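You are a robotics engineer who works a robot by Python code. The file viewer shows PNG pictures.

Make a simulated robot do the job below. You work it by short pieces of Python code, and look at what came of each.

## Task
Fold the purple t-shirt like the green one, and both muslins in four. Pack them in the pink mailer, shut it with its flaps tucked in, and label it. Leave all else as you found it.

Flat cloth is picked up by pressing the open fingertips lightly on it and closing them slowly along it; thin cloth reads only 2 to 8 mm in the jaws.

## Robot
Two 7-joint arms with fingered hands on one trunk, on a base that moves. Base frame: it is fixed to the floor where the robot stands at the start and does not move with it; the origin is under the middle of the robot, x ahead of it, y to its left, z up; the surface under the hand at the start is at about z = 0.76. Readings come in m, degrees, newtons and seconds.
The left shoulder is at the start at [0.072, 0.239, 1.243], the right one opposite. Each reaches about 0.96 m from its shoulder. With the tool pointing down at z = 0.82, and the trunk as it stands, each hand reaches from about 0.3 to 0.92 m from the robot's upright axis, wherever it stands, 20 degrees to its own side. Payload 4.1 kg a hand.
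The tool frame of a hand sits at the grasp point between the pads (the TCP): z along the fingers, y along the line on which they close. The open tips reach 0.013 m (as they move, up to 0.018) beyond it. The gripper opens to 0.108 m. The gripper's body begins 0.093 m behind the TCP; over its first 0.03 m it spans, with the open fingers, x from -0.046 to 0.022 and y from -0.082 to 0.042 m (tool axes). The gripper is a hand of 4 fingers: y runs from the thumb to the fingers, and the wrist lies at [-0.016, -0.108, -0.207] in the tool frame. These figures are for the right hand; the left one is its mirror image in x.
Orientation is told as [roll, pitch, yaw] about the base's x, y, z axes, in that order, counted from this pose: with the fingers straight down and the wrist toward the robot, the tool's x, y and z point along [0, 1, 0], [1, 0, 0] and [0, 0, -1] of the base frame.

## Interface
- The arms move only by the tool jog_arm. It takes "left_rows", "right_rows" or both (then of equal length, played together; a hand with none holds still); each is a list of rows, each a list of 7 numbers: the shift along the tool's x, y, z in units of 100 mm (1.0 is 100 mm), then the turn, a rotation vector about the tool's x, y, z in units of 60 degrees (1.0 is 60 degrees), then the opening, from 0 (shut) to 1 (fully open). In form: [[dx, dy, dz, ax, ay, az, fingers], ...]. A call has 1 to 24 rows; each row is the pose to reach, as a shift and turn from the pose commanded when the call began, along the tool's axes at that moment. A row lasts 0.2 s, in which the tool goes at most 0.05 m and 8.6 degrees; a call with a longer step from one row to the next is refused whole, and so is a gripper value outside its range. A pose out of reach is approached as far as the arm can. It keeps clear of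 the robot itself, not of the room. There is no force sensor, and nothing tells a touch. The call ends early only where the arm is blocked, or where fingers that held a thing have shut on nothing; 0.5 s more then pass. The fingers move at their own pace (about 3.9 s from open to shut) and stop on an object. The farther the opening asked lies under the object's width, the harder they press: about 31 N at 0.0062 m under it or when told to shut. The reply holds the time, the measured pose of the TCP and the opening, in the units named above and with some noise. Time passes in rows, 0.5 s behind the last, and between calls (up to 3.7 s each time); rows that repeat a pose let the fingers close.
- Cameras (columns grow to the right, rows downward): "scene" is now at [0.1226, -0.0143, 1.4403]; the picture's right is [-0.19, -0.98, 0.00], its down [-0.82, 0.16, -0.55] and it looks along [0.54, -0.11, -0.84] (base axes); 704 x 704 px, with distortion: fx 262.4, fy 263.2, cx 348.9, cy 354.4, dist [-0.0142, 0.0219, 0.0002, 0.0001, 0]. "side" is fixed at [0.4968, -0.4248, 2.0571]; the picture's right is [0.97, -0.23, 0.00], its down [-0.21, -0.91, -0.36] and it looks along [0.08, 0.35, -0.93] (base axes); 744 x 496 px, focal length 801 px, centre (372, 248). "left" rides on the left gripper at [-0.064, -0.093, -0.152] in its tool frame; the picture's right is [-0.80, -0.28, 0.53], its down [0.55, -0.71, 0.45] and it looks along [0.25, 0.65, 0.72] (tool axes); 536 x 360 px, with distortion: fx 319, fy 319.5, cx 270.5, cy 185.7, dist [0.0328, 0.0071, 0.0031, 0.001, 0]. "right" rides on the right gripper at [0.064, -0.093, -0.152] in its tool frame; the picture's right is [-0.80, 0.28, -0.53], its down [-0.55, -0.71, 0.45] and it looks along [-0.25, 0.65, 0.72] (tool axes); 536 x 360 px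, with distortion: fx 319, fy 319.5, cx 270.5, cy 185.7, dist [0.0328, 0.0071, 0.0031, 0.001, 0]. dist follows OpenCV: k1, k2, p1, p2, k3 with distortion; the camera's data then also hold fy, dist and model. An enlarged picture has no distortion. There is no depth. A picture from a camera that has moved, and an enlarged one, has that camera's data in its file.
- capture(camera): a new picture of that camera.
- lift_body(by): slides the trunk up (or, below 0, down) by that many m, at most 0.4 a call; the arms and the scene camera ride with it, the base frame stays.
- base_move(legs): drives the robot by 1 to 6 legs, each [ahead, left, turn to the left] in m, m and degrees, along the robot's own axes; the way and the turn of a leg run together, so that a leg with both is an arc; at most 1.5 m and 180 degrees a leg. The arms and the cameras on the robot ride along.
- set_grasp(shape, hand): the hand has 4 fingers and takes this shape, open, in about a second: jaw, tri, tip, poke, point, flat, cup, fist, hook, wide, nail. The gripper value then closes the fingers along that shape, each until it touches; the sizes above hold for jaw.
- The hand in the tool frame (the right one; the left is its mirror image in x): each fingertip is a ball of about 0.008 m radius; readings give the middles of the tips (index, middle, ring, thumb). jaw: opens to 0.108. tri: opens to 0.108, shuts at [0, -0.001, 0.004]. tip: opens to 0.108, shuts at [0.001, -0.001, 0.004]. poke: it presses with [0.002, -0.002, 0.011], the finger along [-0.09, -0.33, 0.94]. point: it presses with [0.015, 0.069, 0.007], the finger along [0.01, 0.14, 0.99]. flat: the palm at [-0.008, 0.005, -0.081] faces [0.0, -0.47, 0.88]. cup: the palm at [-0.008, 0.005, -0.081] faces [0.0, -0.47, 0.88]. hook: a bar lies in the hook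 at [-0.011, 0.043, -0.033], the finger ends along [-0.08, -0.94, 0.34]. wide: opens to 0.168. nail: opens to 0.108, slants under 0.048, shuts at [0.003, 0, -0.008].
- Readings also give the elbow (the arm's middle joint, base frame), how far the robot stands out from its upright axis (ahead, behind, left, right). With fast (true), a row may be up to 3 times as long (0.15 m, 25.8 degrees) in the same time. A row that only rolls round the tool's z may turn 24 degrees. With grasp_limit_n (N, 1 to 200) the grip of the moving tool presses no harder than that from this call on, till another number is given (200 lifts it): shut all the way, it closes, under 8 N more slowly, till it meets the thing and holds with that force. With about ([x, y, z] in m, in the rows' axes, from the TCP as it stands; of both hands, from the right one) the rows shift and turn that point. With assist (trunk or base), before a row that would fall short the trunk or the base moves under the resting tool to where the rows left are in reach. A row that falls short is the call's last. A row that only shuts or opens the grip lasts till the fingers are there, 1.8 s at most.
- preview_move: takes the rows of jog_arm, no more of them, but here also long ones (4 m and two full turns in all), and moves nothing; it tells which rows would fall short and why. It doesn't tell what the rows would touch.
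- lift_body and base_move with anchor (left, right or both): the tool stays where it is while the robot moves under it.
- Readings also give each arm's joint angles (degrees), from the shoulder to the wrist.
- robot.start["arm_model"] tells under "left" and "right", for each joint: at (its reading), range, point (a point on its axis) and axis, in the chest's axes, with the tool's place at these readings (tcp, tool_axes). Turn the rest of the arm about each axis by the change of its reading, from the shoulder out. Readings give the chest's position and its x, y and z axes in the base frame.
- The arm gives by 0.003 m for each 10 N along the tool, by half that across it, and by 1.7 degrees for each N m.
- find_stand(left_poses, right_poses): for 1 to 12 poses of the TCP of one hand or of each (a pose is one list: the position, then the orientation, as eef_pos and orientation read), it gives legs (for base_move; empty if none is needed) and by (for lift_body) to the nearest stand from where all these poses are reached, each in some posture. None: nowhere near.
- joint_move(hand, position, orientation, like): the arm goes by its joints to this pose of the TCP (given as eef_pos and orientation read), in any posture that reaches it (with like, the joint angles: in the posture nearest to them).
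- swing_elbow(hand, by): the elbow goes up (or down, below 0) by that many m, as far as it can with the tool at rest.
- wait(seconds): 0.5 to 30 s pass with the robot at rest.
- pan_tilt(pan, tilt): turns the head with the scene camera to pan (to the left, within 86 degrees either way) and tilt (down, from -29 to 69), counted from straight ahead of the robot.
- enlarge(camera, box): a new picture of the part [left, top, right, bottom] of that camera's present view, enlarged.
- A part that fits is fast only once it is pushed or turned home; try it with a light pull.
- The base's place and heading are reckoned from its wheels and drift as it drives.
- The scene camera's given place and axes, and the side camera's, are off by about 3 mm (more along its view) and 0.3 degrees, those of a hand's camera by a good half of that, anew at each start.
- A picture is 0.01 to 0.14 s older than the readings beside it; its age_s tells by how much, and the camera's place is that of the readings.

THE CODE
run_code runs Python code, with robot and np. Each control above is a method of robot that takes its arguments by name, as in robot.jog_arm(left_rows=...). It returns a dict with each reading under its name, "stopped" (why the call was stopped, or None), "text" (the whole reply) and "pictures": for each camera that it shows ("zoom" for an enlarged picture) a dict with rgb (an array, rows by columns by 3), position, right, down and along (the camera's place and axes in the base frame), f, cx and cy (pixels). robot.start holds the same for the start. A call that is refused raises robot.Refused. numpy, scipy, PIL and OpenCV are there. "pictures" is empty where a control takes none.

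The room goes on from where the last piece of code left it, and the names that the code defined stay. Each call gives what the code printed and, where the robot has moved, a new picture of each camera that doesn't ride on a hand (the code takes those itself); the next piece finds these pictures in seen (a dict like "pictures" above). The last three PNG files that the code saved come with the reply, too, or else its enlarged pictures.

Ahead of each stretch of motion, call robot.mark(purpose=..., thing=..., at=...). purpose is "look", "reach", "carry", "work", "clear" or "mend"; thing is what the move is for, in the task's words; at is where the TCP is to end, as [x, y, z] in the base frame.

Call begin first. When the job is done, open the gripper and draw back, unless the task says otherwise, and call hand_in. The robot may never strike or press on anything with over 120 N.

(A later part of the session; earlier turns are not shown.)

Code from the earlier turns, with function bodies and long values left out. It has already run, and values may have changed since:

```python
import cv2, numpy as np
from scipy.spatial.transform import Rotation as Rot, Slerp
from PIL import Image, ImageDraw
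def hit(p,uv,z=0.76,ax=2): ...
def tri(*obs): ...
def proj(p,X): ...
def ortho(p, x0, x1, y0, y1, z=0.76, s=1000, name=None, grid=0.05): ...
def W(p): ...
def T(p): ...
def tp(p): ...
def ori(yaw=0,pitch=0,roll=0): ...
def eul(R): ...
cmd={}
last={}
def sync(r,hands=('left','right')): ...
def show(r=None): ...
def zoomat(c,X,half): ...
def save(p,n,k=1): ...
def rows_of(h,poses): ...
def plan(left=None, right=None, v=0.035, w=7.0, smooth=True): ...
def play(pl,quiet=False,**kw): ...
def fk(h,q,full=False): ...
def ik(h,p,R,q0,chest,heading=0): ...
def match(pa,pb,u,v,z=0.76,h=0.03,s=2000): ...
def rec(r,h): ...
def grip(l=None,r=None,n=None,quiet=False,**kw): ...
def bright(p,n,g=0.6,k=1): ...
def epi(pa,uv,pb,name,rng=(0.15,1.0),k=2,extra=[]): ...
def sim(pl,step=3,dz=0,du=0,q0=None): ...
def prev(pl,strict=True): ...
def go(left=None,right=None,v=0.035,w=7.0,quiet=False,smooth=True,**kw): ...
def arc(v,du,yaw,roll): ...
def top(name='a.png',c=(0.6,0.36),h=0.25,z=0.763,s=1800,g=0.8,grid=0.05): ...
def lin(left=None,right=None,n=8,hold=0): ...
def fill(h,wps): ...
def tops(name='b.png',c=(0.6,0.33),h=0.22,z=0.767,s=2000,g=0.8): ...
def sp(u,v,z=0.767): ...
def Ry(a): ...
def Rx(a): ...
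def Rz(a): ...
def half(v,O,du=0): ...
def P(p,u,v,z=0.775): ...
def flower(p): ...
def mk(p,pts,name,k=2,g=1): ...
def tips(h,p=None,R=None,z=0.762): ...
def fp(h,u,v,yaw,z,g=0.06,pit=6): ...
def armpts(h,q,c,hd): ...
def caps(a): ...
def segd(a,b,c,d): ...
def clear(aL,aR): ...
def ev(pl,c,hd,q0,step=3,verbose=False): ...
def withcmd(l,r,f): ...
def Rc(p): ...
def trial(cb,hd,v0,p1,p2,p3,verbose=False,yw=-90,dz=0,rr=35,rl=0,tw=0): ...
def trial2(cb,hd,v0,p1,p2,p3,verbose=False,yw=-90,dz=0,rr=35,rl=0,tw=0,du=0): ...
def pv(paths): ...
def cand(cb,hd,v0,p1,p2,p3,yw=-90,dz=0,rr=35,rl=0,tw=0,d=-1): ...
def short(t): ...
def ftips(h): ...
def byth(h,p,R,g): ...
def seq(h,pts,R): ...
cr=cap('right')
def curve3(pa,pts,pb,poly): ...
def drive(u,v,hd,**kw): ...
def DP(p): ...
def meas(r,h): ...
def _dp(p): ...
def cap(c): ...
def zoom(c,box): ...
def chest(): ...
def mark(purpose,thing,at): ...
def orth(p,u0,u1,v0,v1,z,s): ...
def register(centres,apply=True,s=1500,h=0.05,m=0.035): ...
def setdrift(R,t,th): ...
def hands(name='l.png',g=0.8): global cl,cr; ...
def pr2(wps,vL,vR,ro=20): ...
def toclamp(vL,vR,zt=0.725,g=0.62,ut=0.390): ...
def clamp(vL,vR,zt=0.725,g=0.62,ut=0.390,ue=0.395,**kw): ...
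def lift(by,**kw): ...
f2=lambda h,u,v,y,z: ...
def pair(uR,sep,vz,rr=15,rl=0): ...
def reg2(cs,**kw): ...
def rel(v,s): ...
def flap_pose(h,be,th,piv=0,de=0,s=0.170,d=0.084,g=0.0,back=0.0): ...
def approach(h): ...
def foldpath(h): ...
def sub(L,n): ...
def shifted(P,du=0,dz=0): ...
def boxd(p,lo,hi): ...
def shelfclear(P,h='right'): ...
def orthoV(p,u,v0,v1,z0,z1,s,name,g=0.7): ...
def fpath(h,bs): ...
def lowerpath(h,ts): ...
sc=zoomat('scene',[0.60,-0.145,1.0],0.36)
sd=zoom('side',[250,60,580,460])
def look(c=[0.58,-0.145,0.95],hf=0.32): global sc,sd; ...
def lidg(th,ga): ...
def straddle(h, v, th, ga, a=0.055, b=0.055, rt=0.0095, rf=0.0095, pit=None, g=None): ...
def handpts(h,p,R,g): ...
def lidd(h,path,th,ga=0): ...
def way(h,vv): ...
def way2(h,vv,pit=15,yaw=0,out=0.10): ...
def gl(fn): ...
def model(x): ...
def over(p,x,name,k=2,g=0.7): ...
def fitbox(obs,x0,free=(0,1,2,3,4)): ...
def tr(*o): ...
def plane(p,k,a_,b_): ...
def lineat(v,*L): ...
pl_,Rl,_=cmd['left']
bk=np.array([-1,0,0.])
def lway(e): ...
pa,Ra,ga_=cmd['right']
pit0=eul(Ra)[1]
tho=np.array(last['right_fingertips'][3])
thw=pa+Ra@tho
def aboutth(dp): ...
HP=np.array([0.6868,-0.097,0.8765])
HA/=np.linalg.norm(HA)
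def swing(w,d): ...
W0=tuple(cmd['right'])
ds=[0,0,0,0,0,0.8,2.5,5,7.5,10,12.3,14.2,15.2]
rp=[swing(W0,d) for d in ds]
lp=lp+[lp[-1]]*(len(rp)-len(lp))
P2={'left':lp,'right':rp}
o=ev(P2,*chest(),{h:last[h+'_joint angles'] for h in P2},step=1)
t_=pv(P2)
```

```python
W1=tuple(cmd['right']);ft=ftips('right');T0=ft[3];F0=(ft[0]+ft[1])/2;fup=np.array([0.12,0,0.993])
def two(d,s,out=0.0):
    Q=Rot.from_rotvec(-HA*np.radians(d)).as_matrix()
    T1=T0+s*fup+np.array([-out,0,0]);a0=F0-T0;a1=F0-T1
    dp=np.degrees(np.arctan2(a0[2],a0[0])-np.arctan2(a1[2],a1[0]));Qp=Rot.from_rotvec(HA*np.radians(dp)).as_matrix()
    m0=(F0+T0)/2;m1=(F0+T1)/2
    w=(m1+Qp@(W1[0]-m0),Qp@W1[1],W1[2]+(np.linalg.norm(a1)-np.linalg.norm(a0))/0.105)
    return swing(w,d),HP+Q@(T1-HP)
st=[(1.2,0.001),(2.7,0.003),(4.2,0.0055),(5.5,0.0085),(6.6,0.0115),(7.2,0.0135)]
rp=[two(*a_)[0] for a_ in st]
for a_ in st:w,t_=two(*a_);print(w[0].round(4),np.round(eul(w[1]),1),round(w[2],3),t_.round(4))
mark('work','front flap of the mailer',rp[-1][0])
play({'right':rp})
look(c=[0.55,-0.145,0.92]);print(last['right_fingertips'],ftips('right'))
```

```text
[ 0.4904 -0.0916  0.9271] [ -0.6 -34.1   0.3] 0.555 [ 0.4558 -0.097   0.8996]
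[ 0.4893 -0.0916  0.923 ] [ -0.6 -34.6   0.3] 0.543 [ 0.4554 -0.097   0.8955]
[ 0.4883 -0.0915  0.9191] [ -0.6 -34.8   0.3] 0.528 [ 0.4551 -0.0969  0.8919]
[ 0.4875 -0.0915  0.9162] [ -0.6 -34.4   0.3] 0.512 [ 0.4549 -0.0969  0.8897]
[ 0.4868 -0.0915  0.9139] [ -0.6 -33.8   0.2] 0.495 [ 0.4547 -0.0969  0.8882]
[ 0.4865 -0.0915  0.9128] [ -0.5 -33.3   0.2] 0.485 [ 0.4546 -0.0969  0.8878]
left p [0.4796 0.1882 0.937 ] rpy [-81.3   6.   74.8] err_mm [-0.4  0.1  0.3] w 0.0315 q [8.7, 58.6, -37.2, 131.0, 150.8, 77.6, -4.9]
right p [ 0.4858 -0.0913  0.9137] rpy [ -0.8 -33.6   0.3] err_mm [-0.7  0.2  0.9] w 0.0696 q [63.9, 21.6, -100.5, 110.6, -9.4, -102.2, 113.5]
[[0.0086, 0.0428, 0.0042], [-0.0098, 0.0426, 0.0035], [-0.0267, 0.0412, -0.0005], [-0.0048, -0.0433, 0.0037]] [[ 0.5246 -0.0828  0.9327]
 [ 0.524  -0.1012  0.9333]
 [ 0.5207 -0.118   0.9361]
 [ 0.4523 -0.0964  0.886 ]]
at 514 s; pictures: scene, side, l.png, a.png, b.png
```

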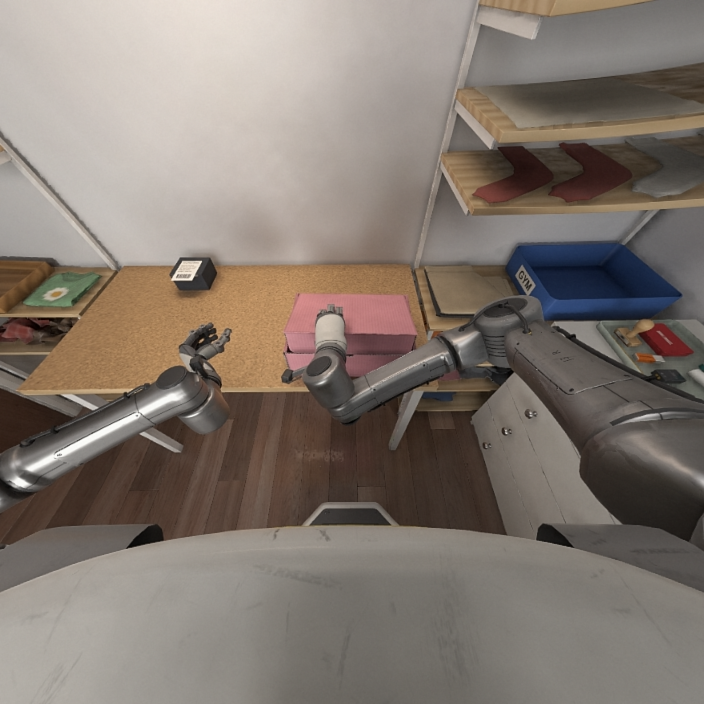

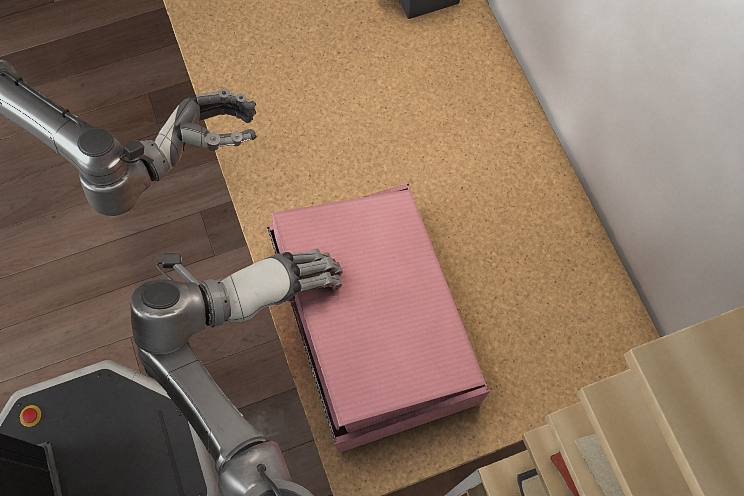

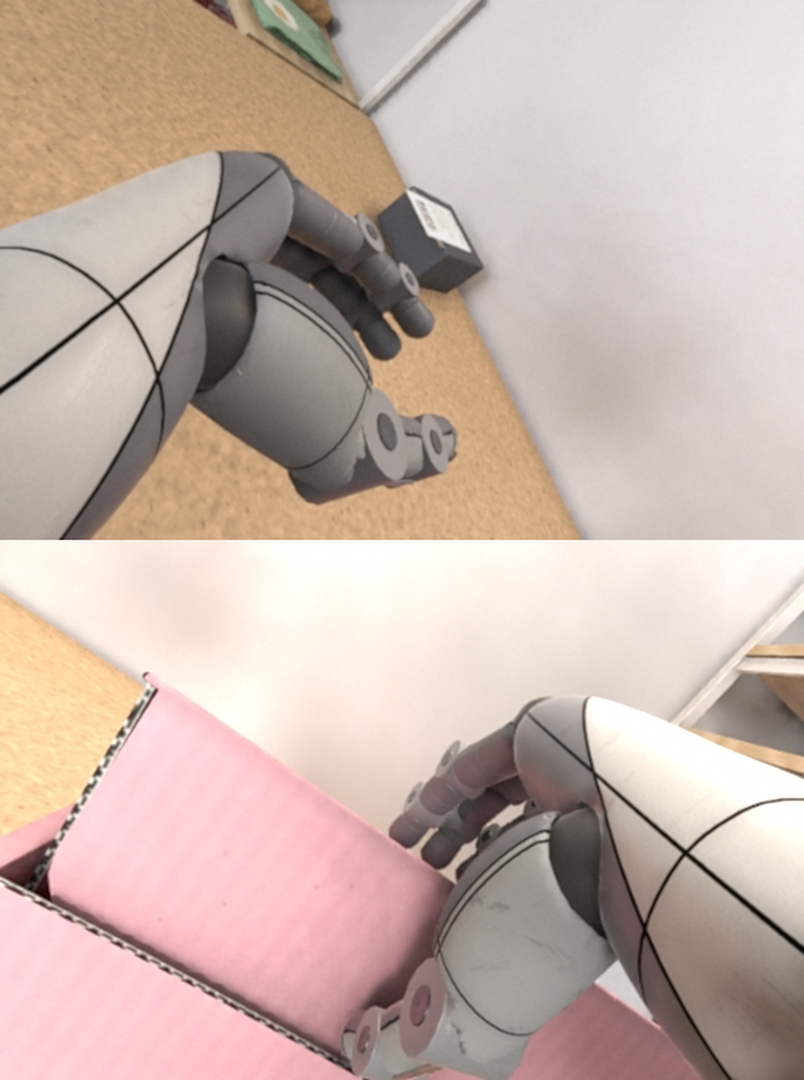

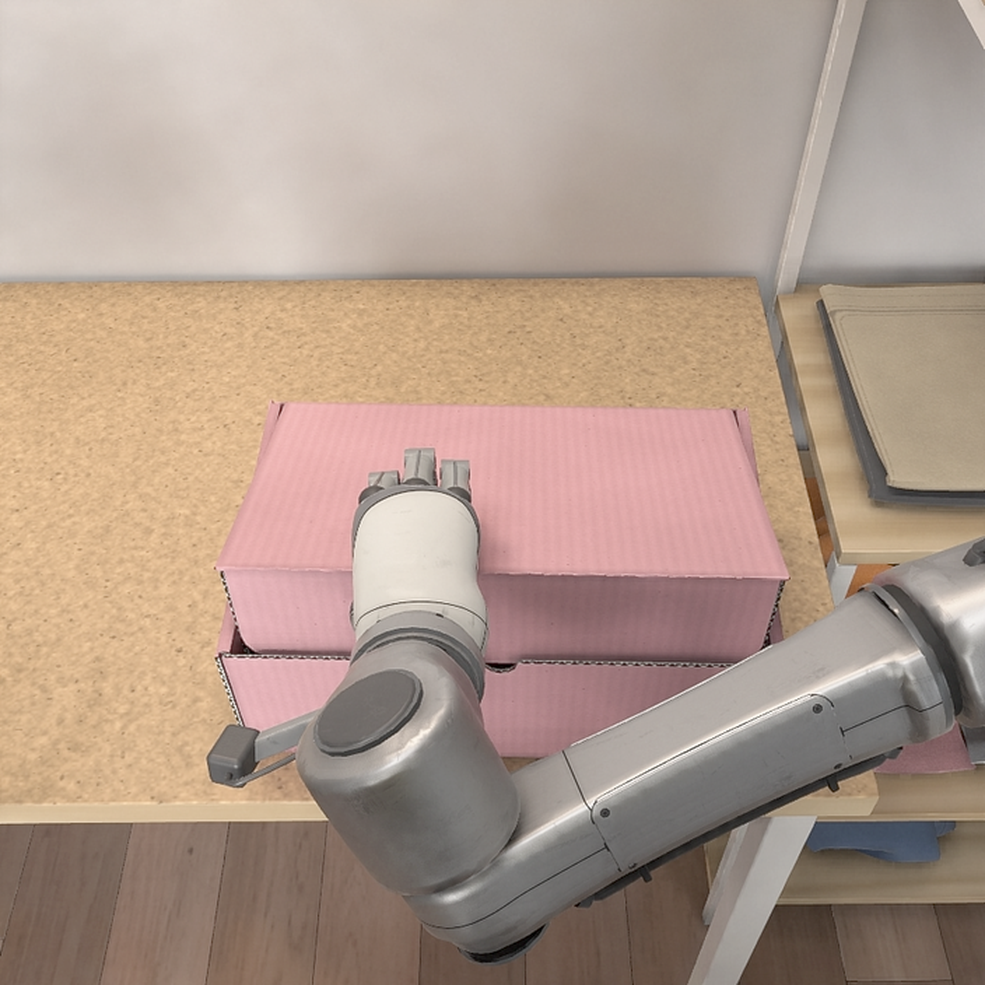

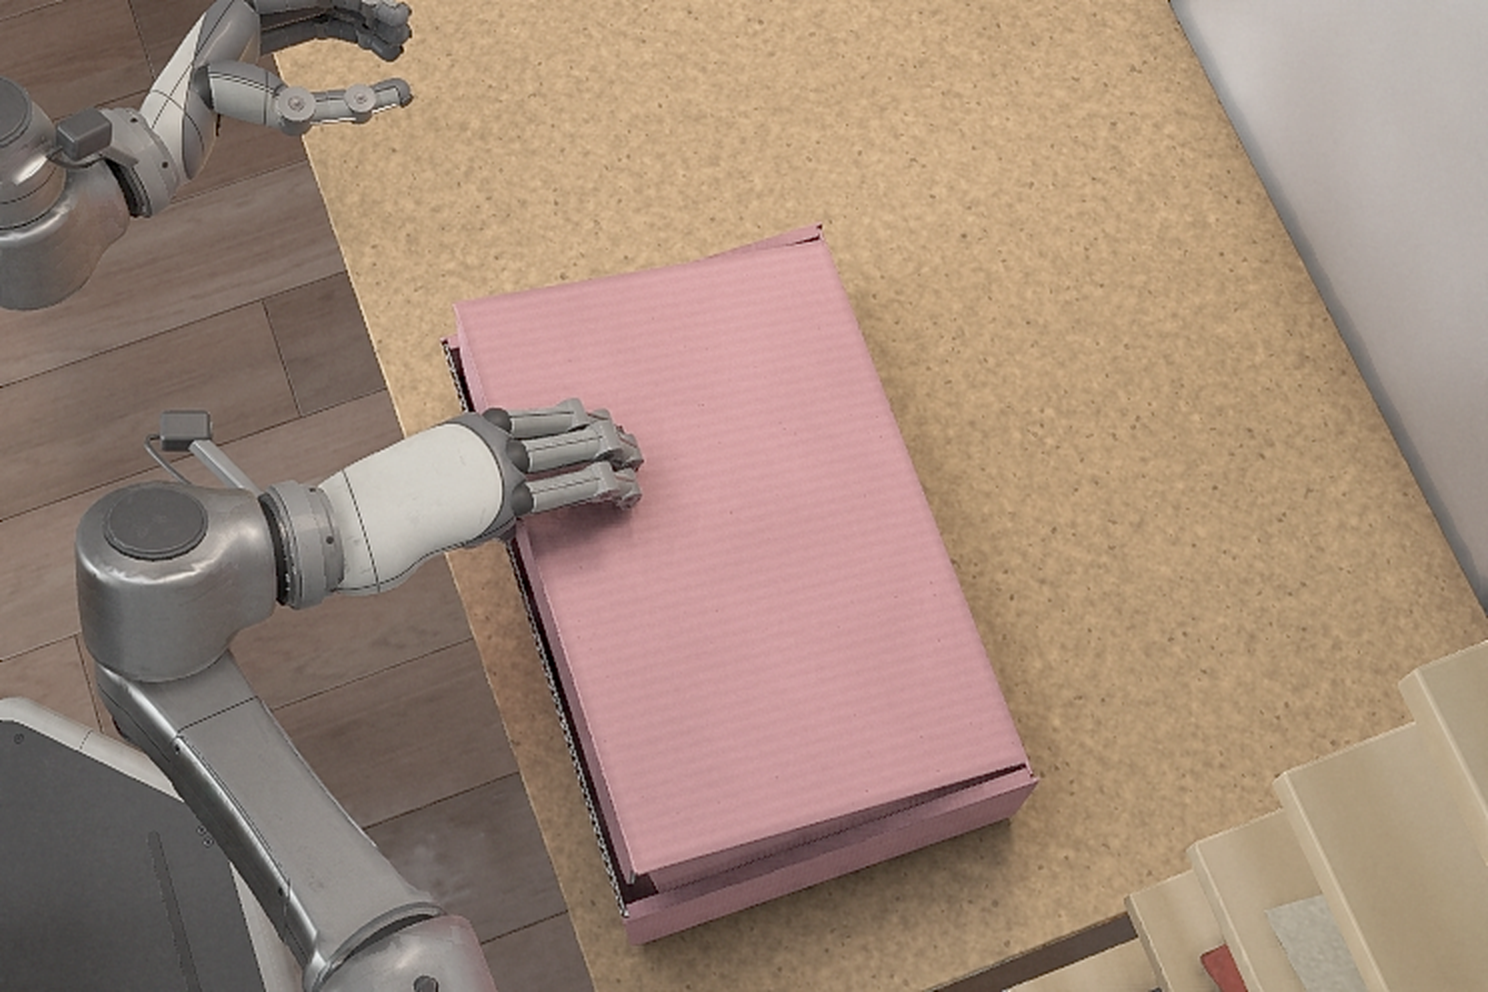

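```python
print('CL',tr((cr,1.5,(145,136)),(sc,1.4,(217,568)),(sd,2,(454,304))),'CR',tr((sc,1.4,(789,578)),(sd,2,(635,875))))
ft=ftips('right');F1=(ft[0]+ft[1])/2;p_now=eul(cmd['right'][1])[1]
def onfing(d,pit,g,yaw=0):
    Q=Rot.from_rotvec(-HA*np.radians(d)).as_matrix();roll=0.008*np.radians(pit-p_now+d)
    Fq=HP+Q@(F1+roll*np.array([0.96,0,-0.27])-HP);R_=ori(yaw,pit)
    return (Fq-R_@np.array([-0.0005,0.008+0.054*max(g,0.645),0.004]),R_,g)
st=[(0.2,-28,0.6),(1.2,-21,0.66),(3,-14,0.71),(5.5,-8,0.73),(8.2,-3,0.73),(10.8,1,0.73),(13,3,0.73),(14.8,4,0.73),(15.9,4,0.73)]
rp=[onfing(*a_) for a_ in st]
for w in rp: print(w[0].round(4),(w[0]+w[1]@[-0.005,-0.009-0.05*max(w[2],0.68),0.003]).round(4))
t_=pv({'right':rp});print(short(t_))
if 'fall short' not in t_:
    mark('work','lid of the mailer',rp[-1][0])
    play({'right':rp})
    look(c=[0.55,-0.145,0.90]);print(last['right_fingertips'],ftips('right'))
```

```text
CL (array([0.4644, 0.0185, 0.9454]), np.float64(0.0021)) CR (array([ 0.4539, -0.3156,  0.9511]), np.float64(0.0013))
[ 0.4851 -0.0915  0.9157] [ 0.4486 -0.0965  0.8928]
[ 0.4828 -0.0915  0.9172] [ 0.4437 -0.0965  0.899 ]
[ 0.4787 -0.0914  0.9164] [ 0.4362 -0.0964  0.9027]
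[ 0.4763 -0.0914  0.9138] [ 0.4317 -0.0964  0.9045]
[ 0.4757 -0.0913  0.91  ] [ 0.4304 -0.0963  0.9047]
[ 0.4755 -0.0913  0.9058] [ 0.43   -0.0963  0.9036]
[ 0.4755 -0.0913  0.9011] [ 0.4299 -0.0963  0.9005]
[ 0.4755 -0.0912  0.8968] [ 0.4299 -0.0962  0.897 ]
[ 0.4754 -0.0912  0.8936] [ 0.4298 -0.0962  0.8938]
every row is in reach
left p [0.4796 0.1882 0.937 ] rpy [-81.3   6.   74.8] err_mm [-0.4  0.1  0.3] w 0.0315 q [8.7, 58.7, -37.3, 131.1, 150.7, 77.6, -4.9]
right p [ 0.4751 -0.091   0.8947] rpy [-0.3  3.6 -0.1] err_mm [-0.4  0.3  1.1] w 0.0798 q [65.3, 24.8, -82.2, 111.2, 32.4, -91.5, 100.3]
[[0.0089, 0.0469, 0.0043], [-0.01, 0.0476, 0.0047], [-0.0267, 0.0449, 0.0001], [-0.0056, -0.0469, 0.0028]] [[ 0.5219 -0.0823  0.8861]
 [ 0.5226 -0.1012  0.8856]
 [ 0.5202 -0.1179  0.8904]
 [ 0.4284 -0.0968  0.8941]]
at 517 s; pictures: scene, side, l.png, a.png, b.png
```

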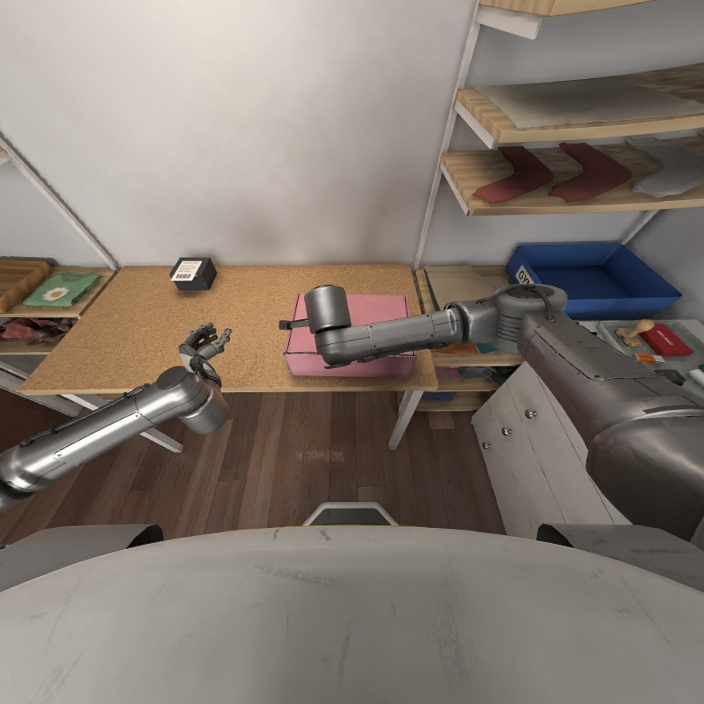

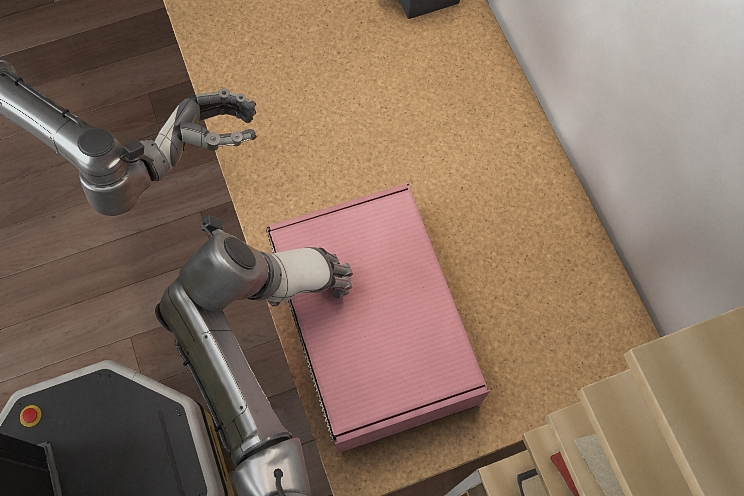

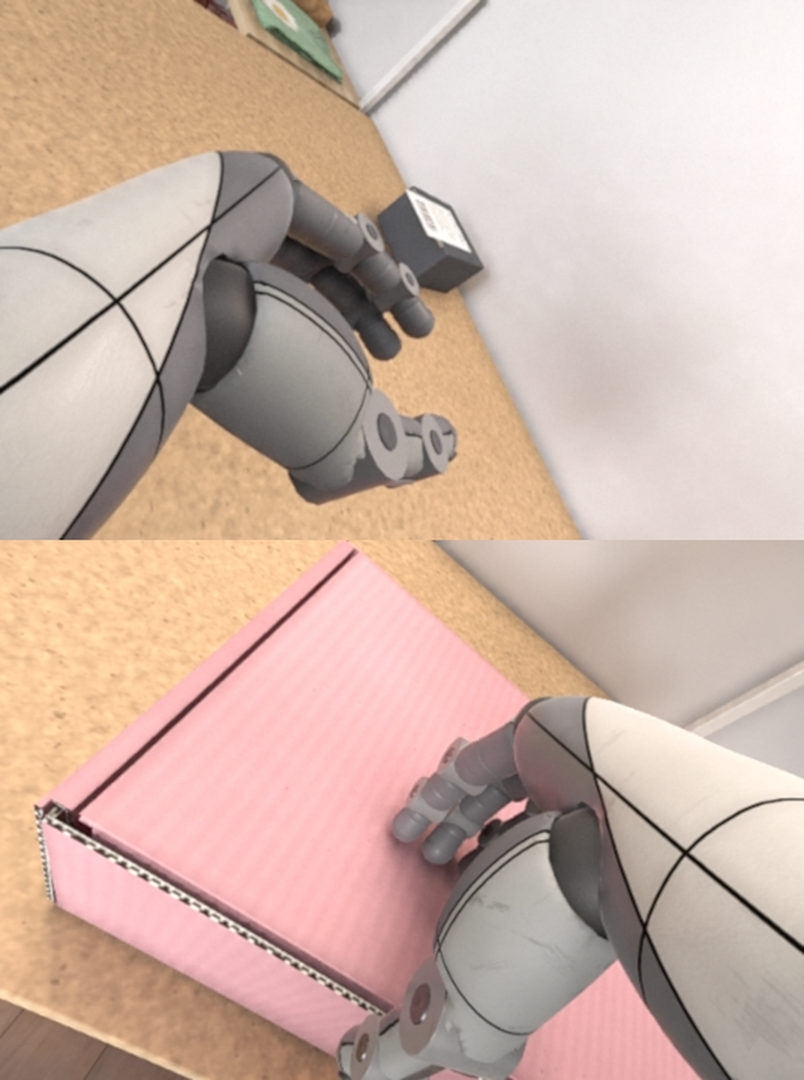

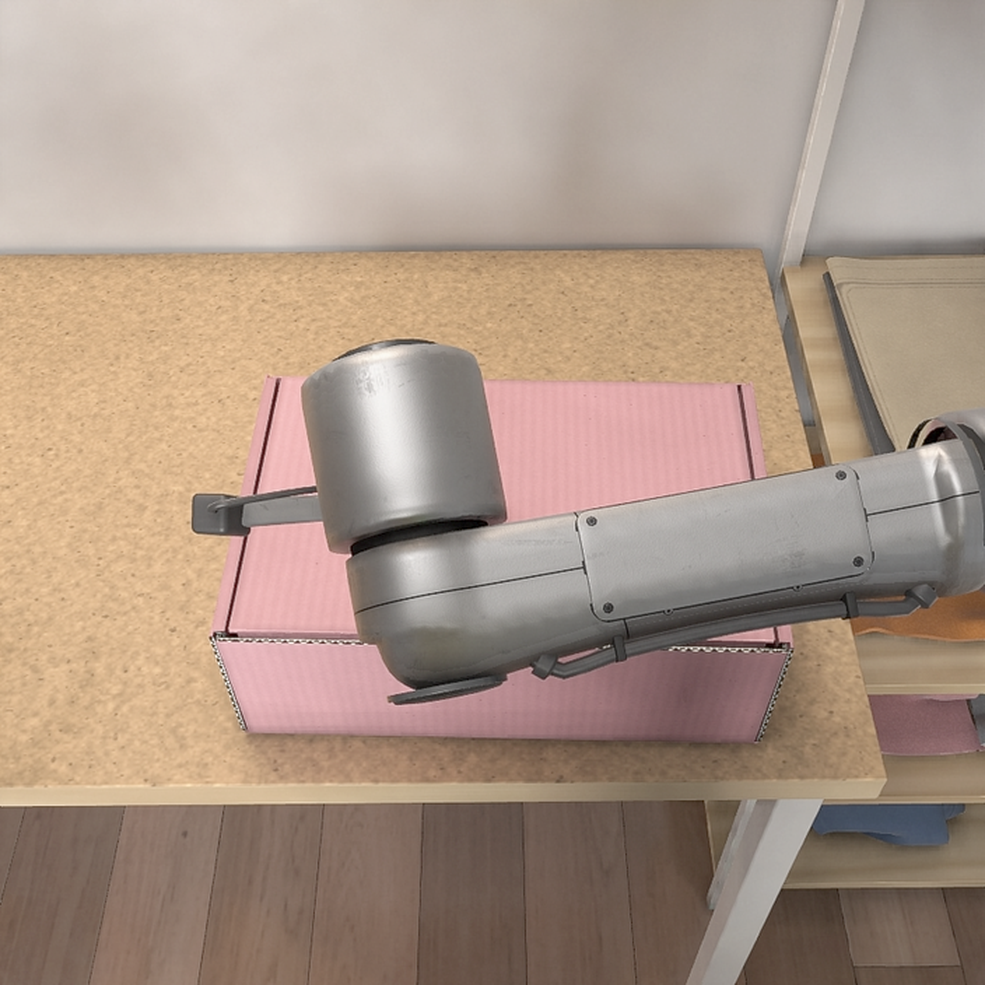

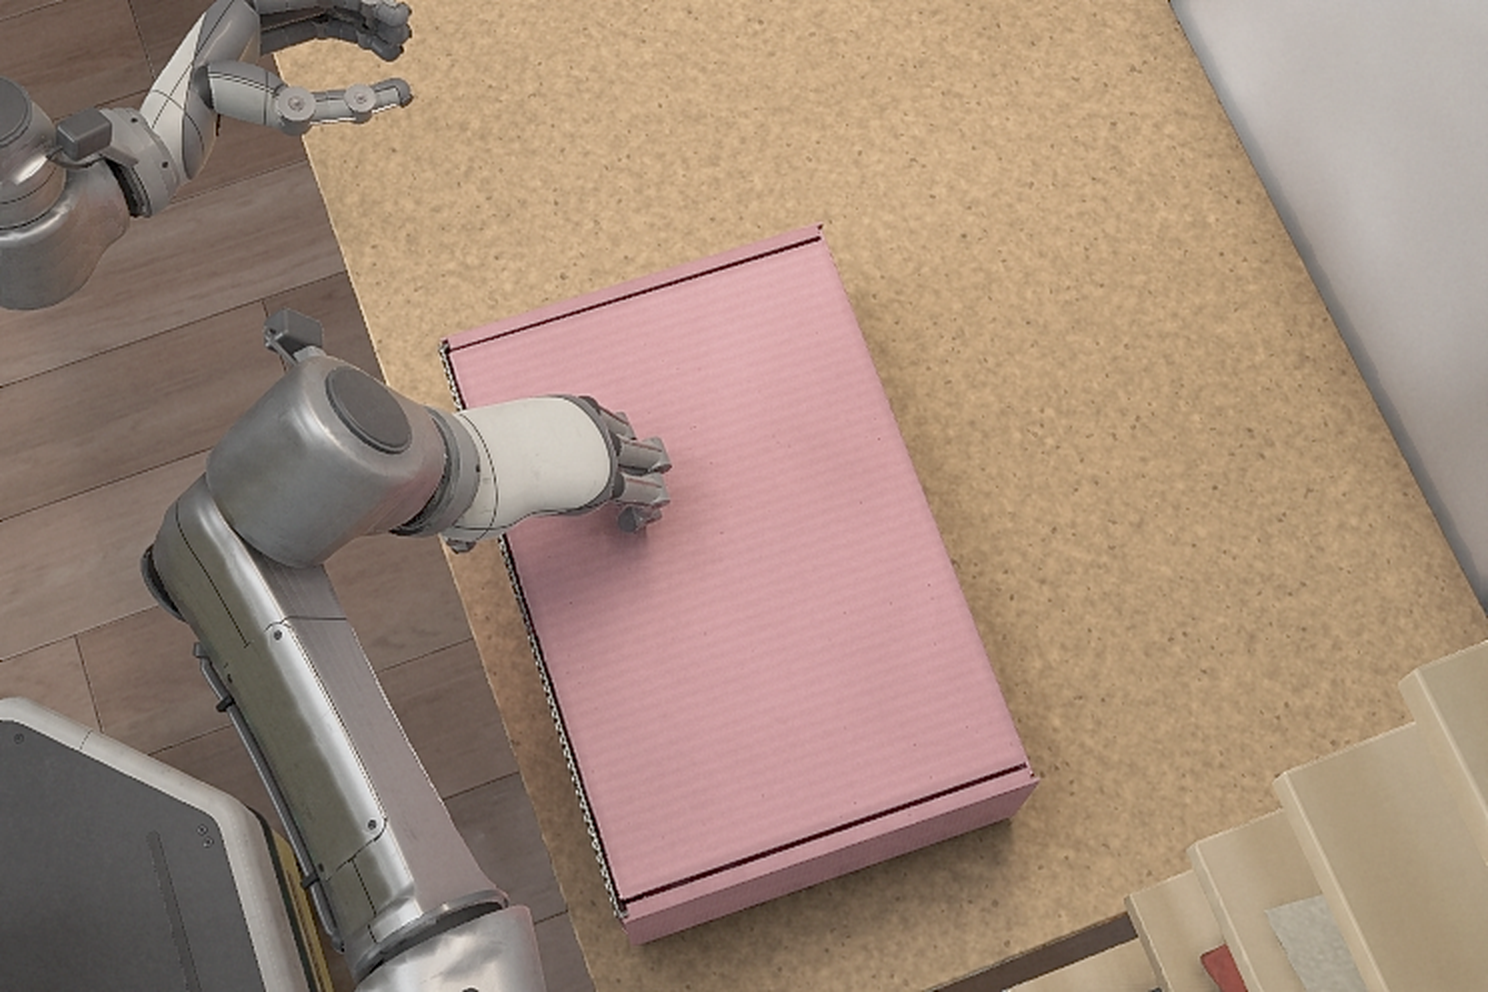

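```python
z2=zoom('right',[10,140,130,240]);bright(z2,'a.png',0.9,1.5)
z1=zoomat('scene',[0.452,0.015,0.877],0.045);bright(z1,'b.png',0.8,1)
z3=zoomat('side',[0.445,-0.315,0.877],0.045);bright(z3,'c.png',0.8,1)
```

```text
at 517 s; pictures: a.png, b.png, c.png
```

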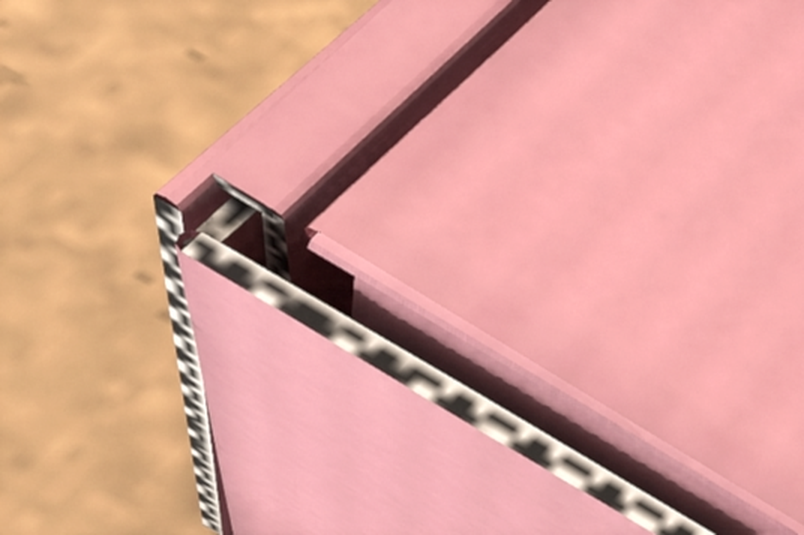

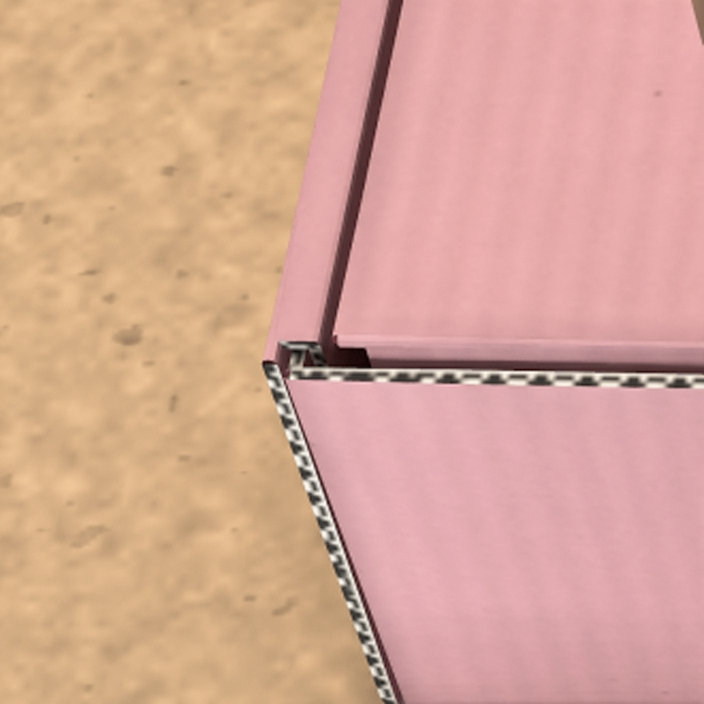

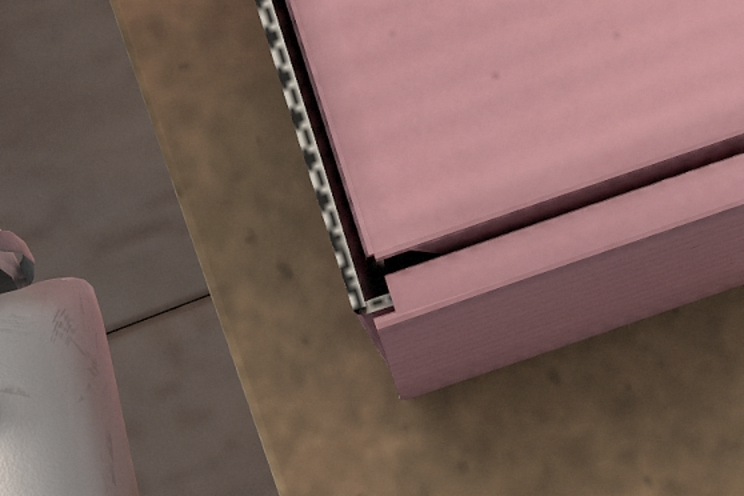

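```python
print('lid',tr((z2,1.5,(310,232)),(z1,1,(335,337))))
print('wall in',tr((z2,1.5,(281,212)),(z1,1,(321,343))))
print('wall mid',tr((z2,1.5,(216,175)),(z1,1,(280,341))))
print('wall out',tr((z2,1.5,(155,197)),(z1,1,(262,364))))
print('front',tr((z2,1.5,(183,250)),(z1,1,(288,379))))
```

```text
lid (array([0.4533, 0.0184, 0.8821]), np.float64(0.0001))
wall in (array([0.4549, 0.022 , 0.8782]), np.float64(0.0002))
wall mid (array([0.4547, 0.0283, 0.879 ]), np.float64(0.0002))
wall out (array([0.4507, 0.0309, 0.8779]), np.float64(0.0003))
front (array([0.448 , 0.0262, 0.8773]), np.float64(0.0003))
at 517 s; pictures: none, as the robot has not moved
```

```python
pa,Ra,ga_=cmd['right']
mark('work','lid of the mailer',pa+[0,0,-0.004])
play({'right':[(pa+[0,0,-0.0025],Ra,ga_),(pa+[0,0,-0.004],Ra,ga_),(pa+[0,0,-0.004],Ra,ga_)]})
z2=zoom('right',[10,140,130,240]);bright(z2,'c.png',0.9,1.2);z1a=zoomat('scene',[0.452,0.015,0.877],0.045)
e_=pa+[-0.01,-0.06,0.075]
mark('clear','lid of the mailer',e_)
go(right=[(pa+[0,0,0.012],Ra,0.7),(pa+[-0.003,-0.015,0.045],Ra,0.6),(e_,ori(0,4),0.5)],v=0.025)
z1=zoomat('scene',[0.452,0.015,0.877],0.045)
Image.fromarray(np.hstack([z1a['rgb'],z1['rgb']])).save('a.png')
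hands('b.png')
```

```text
left p [0.4796 0.1882 0.937 ] rpy [-81.3   6.   74.8] err_mm [-0.4  0.1  0.3] w 0.0315 q [8.7, 58.7, -37.3, 131.1, 150.7, 77.6, -4.9]
right p [ 0.4755 -0.0906  0.8905] rpy [-0.3  3.5 -0.1] err_mm [0.1 0.6 0.9] w 0.0801 q [65.0, 24.6, -82.5, 110.7, 31.9, -91.1, 100.3]
left p [0.4797 0.1882 0.937 ] rpy [-81.3   6.   74.8] err_mm [-0.3  0.1  0.3] w 0.0315 q [8.7, 58.7, -37.2, 131.1, 150.7, 77.6, -4.8]
right p [ 0.465  -0.151   0.9687] rpy [-0.1  4.1 -0.1] err_mm [-0.4  0.2  0.1] w 0.0543 q [67.5, 35.2, -75.6, 124.3, 39.7, -96.5, 98.8]
at 519 s; pictures: scene, side, c.png, a.png, b.png
```

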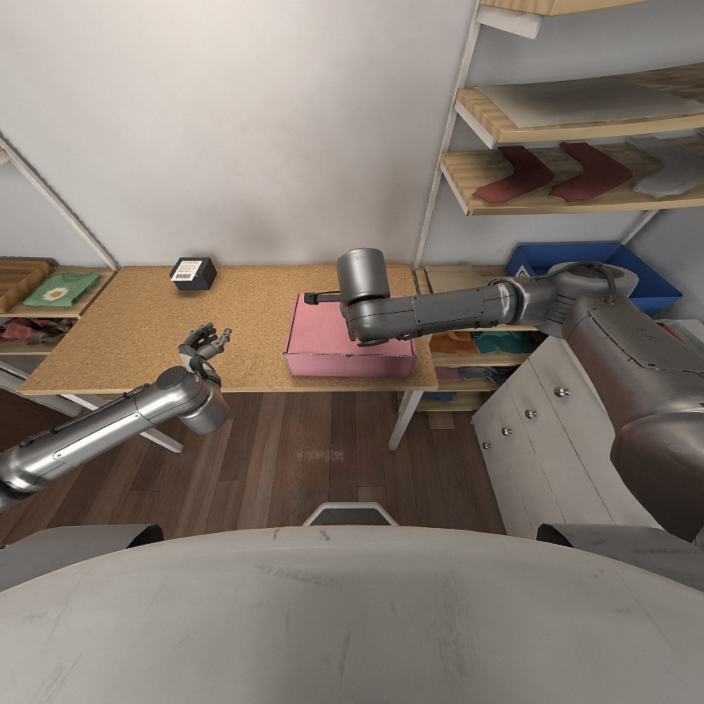

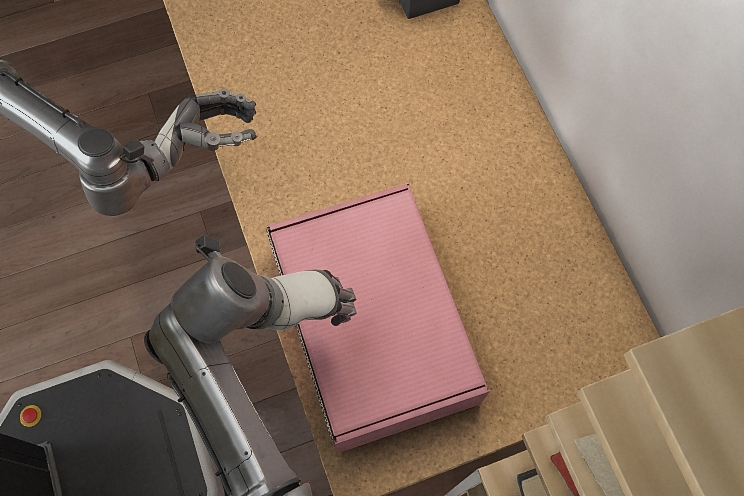

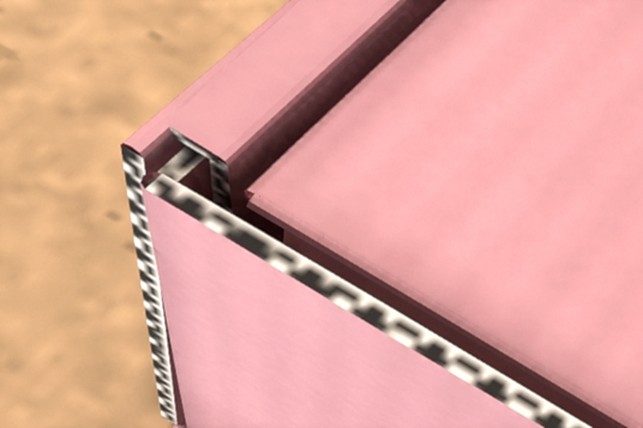

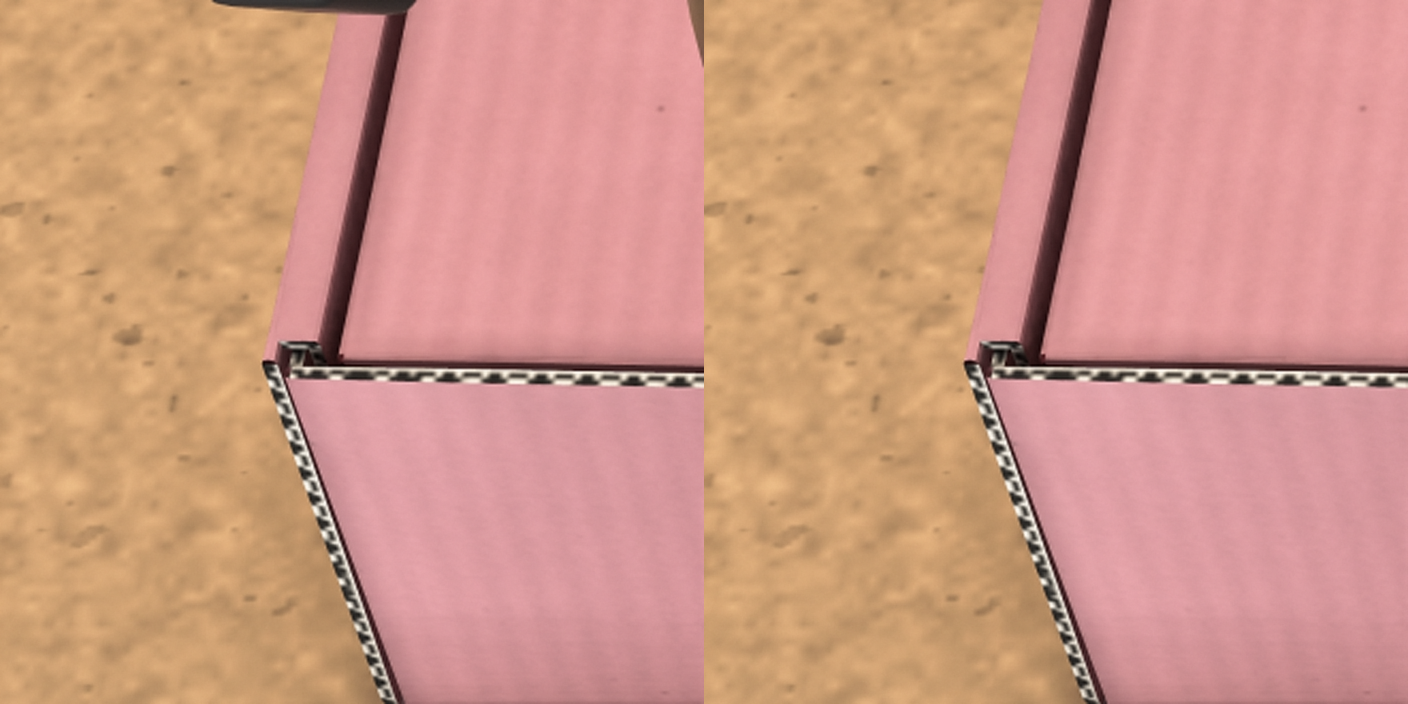

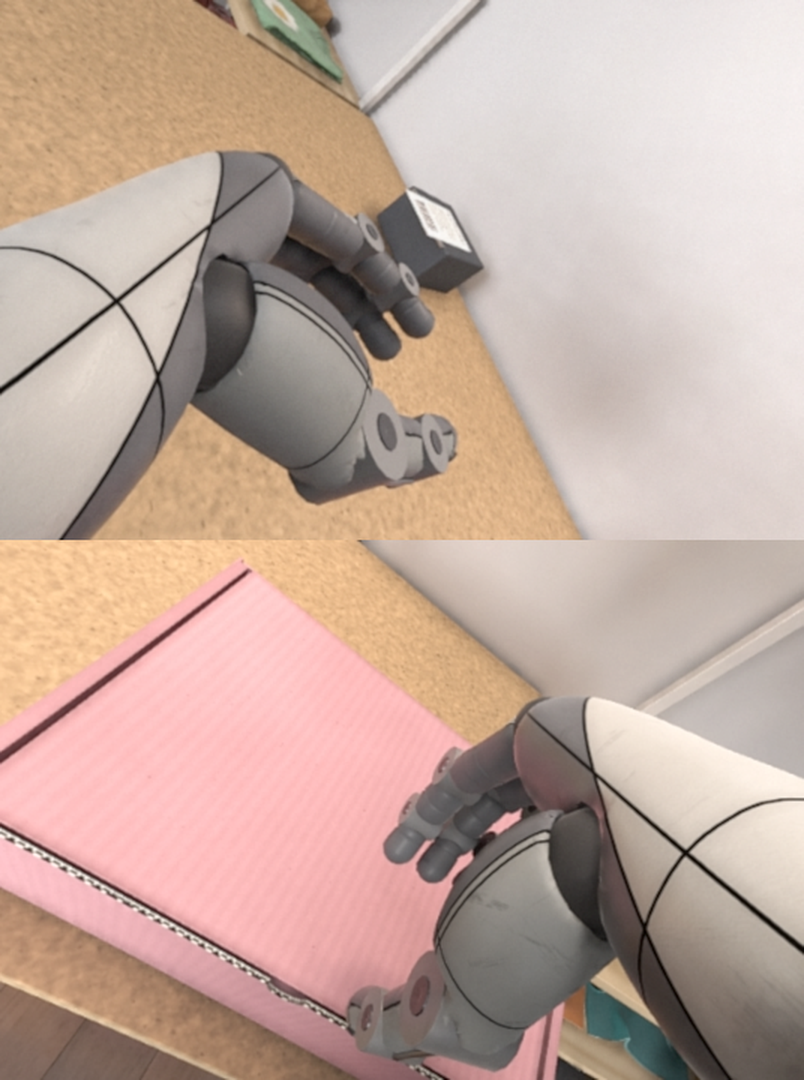

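```python
d1=zoomat('scene',[0.87,0.46,0.80],0.12);bright(d1,'a.png',0.7,1.3)
d2=zoomat('left',[0.87,0.46,0.80],0.11);bright(d2,'b.png',0.6,1.8)
d3=zoom('side',[380,0,480,60]);bright(d3,'c.png',0.6,1)
```

```text
at 519 s; pictures: a.png, b.png, c.png
```

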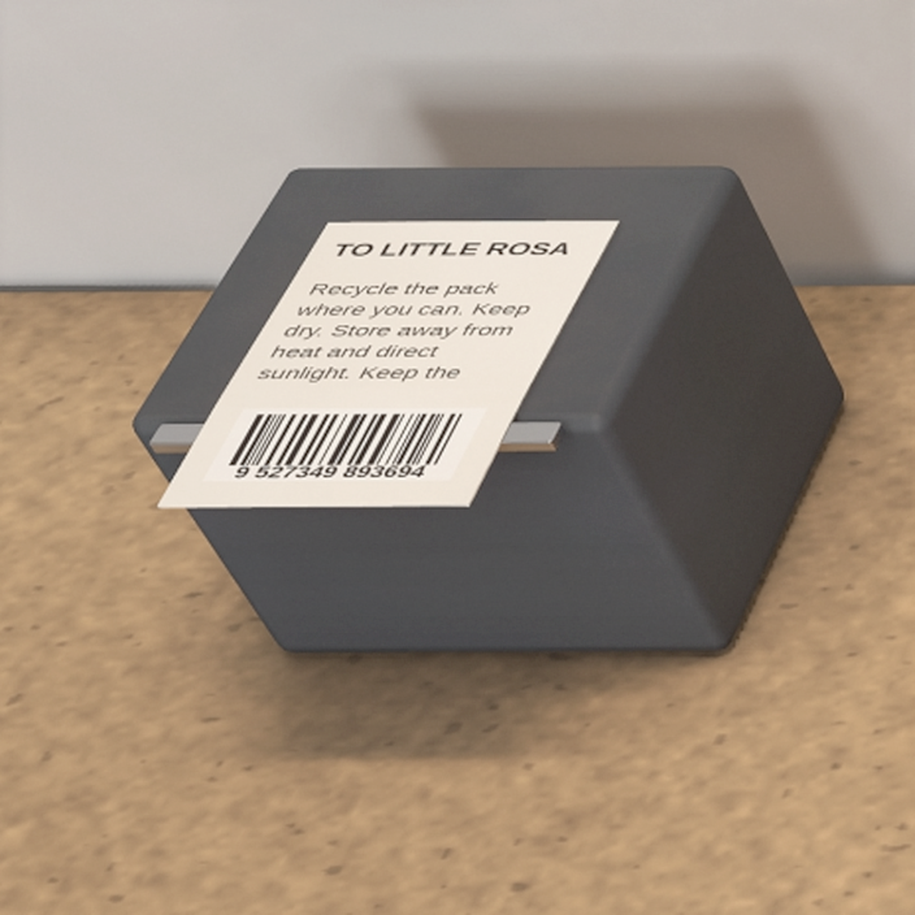

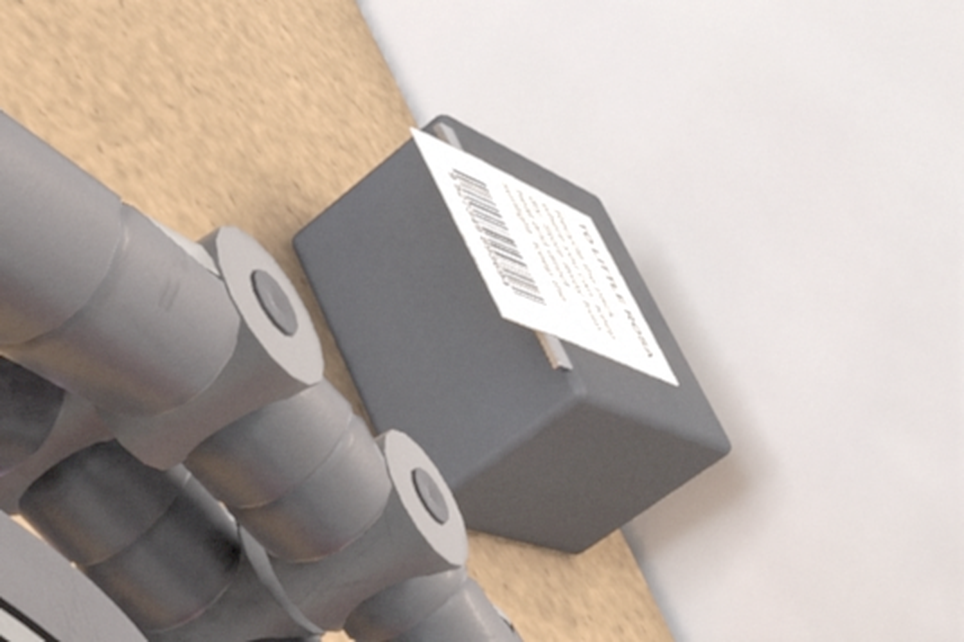

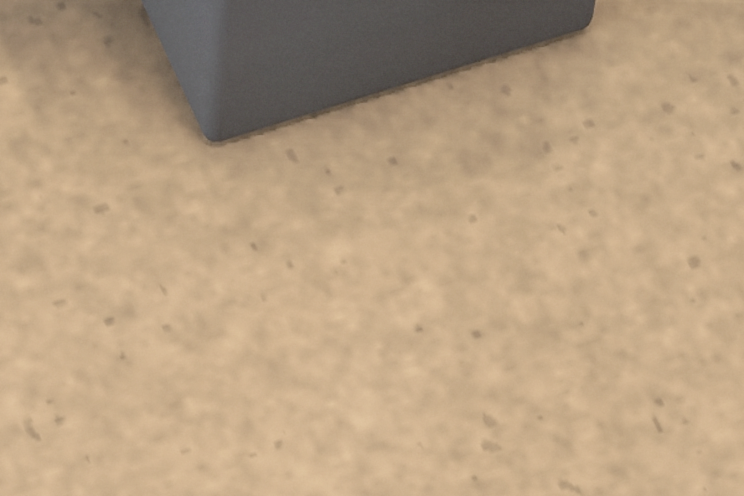

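```python
LB={}
for n_,a_,b_ in(('NL',(158,506),(411,128)),('NR',(470,506),(502,317)),('FR',(620,220),(678,385)),('FL',(328,222),(590,216)),('lipR',(553,444),(553,364)),('lipRb',(560,423),(568,364)),('lipL',(151,444),(437,127)),('topR',(606,425),(581,393)),('topRR',(736,168),(731,447)),('botRR',(845,403),(578,553)),('botL',(284,652),(293,240))):
    LB[n_],e_=tr((d1,1.3,a_),(d2,1.8,b_));print(n_,LB[n_],e_)
print('side base',hit(d3,(213,143),0.761),hit(d3,(592,24),0.761),'scene',hit(d1,np.array((724,655))/1.3,0.761),hit(d1,np.array((284,652))/1.3,0.761))
print(np.linalg.norm(LB['NL']-LB['NR']),np.linalg.norm(LB['FR']-LB['NR']))
```

```text
NL [0.8123 0.5014 0.8314] 0.0003
NR [0.814  0.4263 0.8302] 0.0005
FR [0.9299 0.4273 0.8311] 0.0008
FL [0.9265 0.5021 0.8326] 0.0008
lipR [0.8424 0.4174 0.8269] 0.0009
lipRb [0.8477 0.4167 0.8293] 0.0012
lipL [0.8399 0.5153 0.8286] 0.0
topR [0.8477 0.4055 0.8288] 0.0013
topRR [0.9572 0.4071 0.8285] 0.0015
botRR [0.9476 0.4025 0.7605] 0.0014
botL [0.8422 0.5189 0.7603] 0.0002
side base [0.8416 0.4002 0.761 ] [0.9488 0.4007 0.761 ] scene [0.84  0.401 0.761] [0.8411 0.5178 0.761 ]
0.075128822698083 0.11590780819254586
at 519 s; pictures: none, as the robot has not moved
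```

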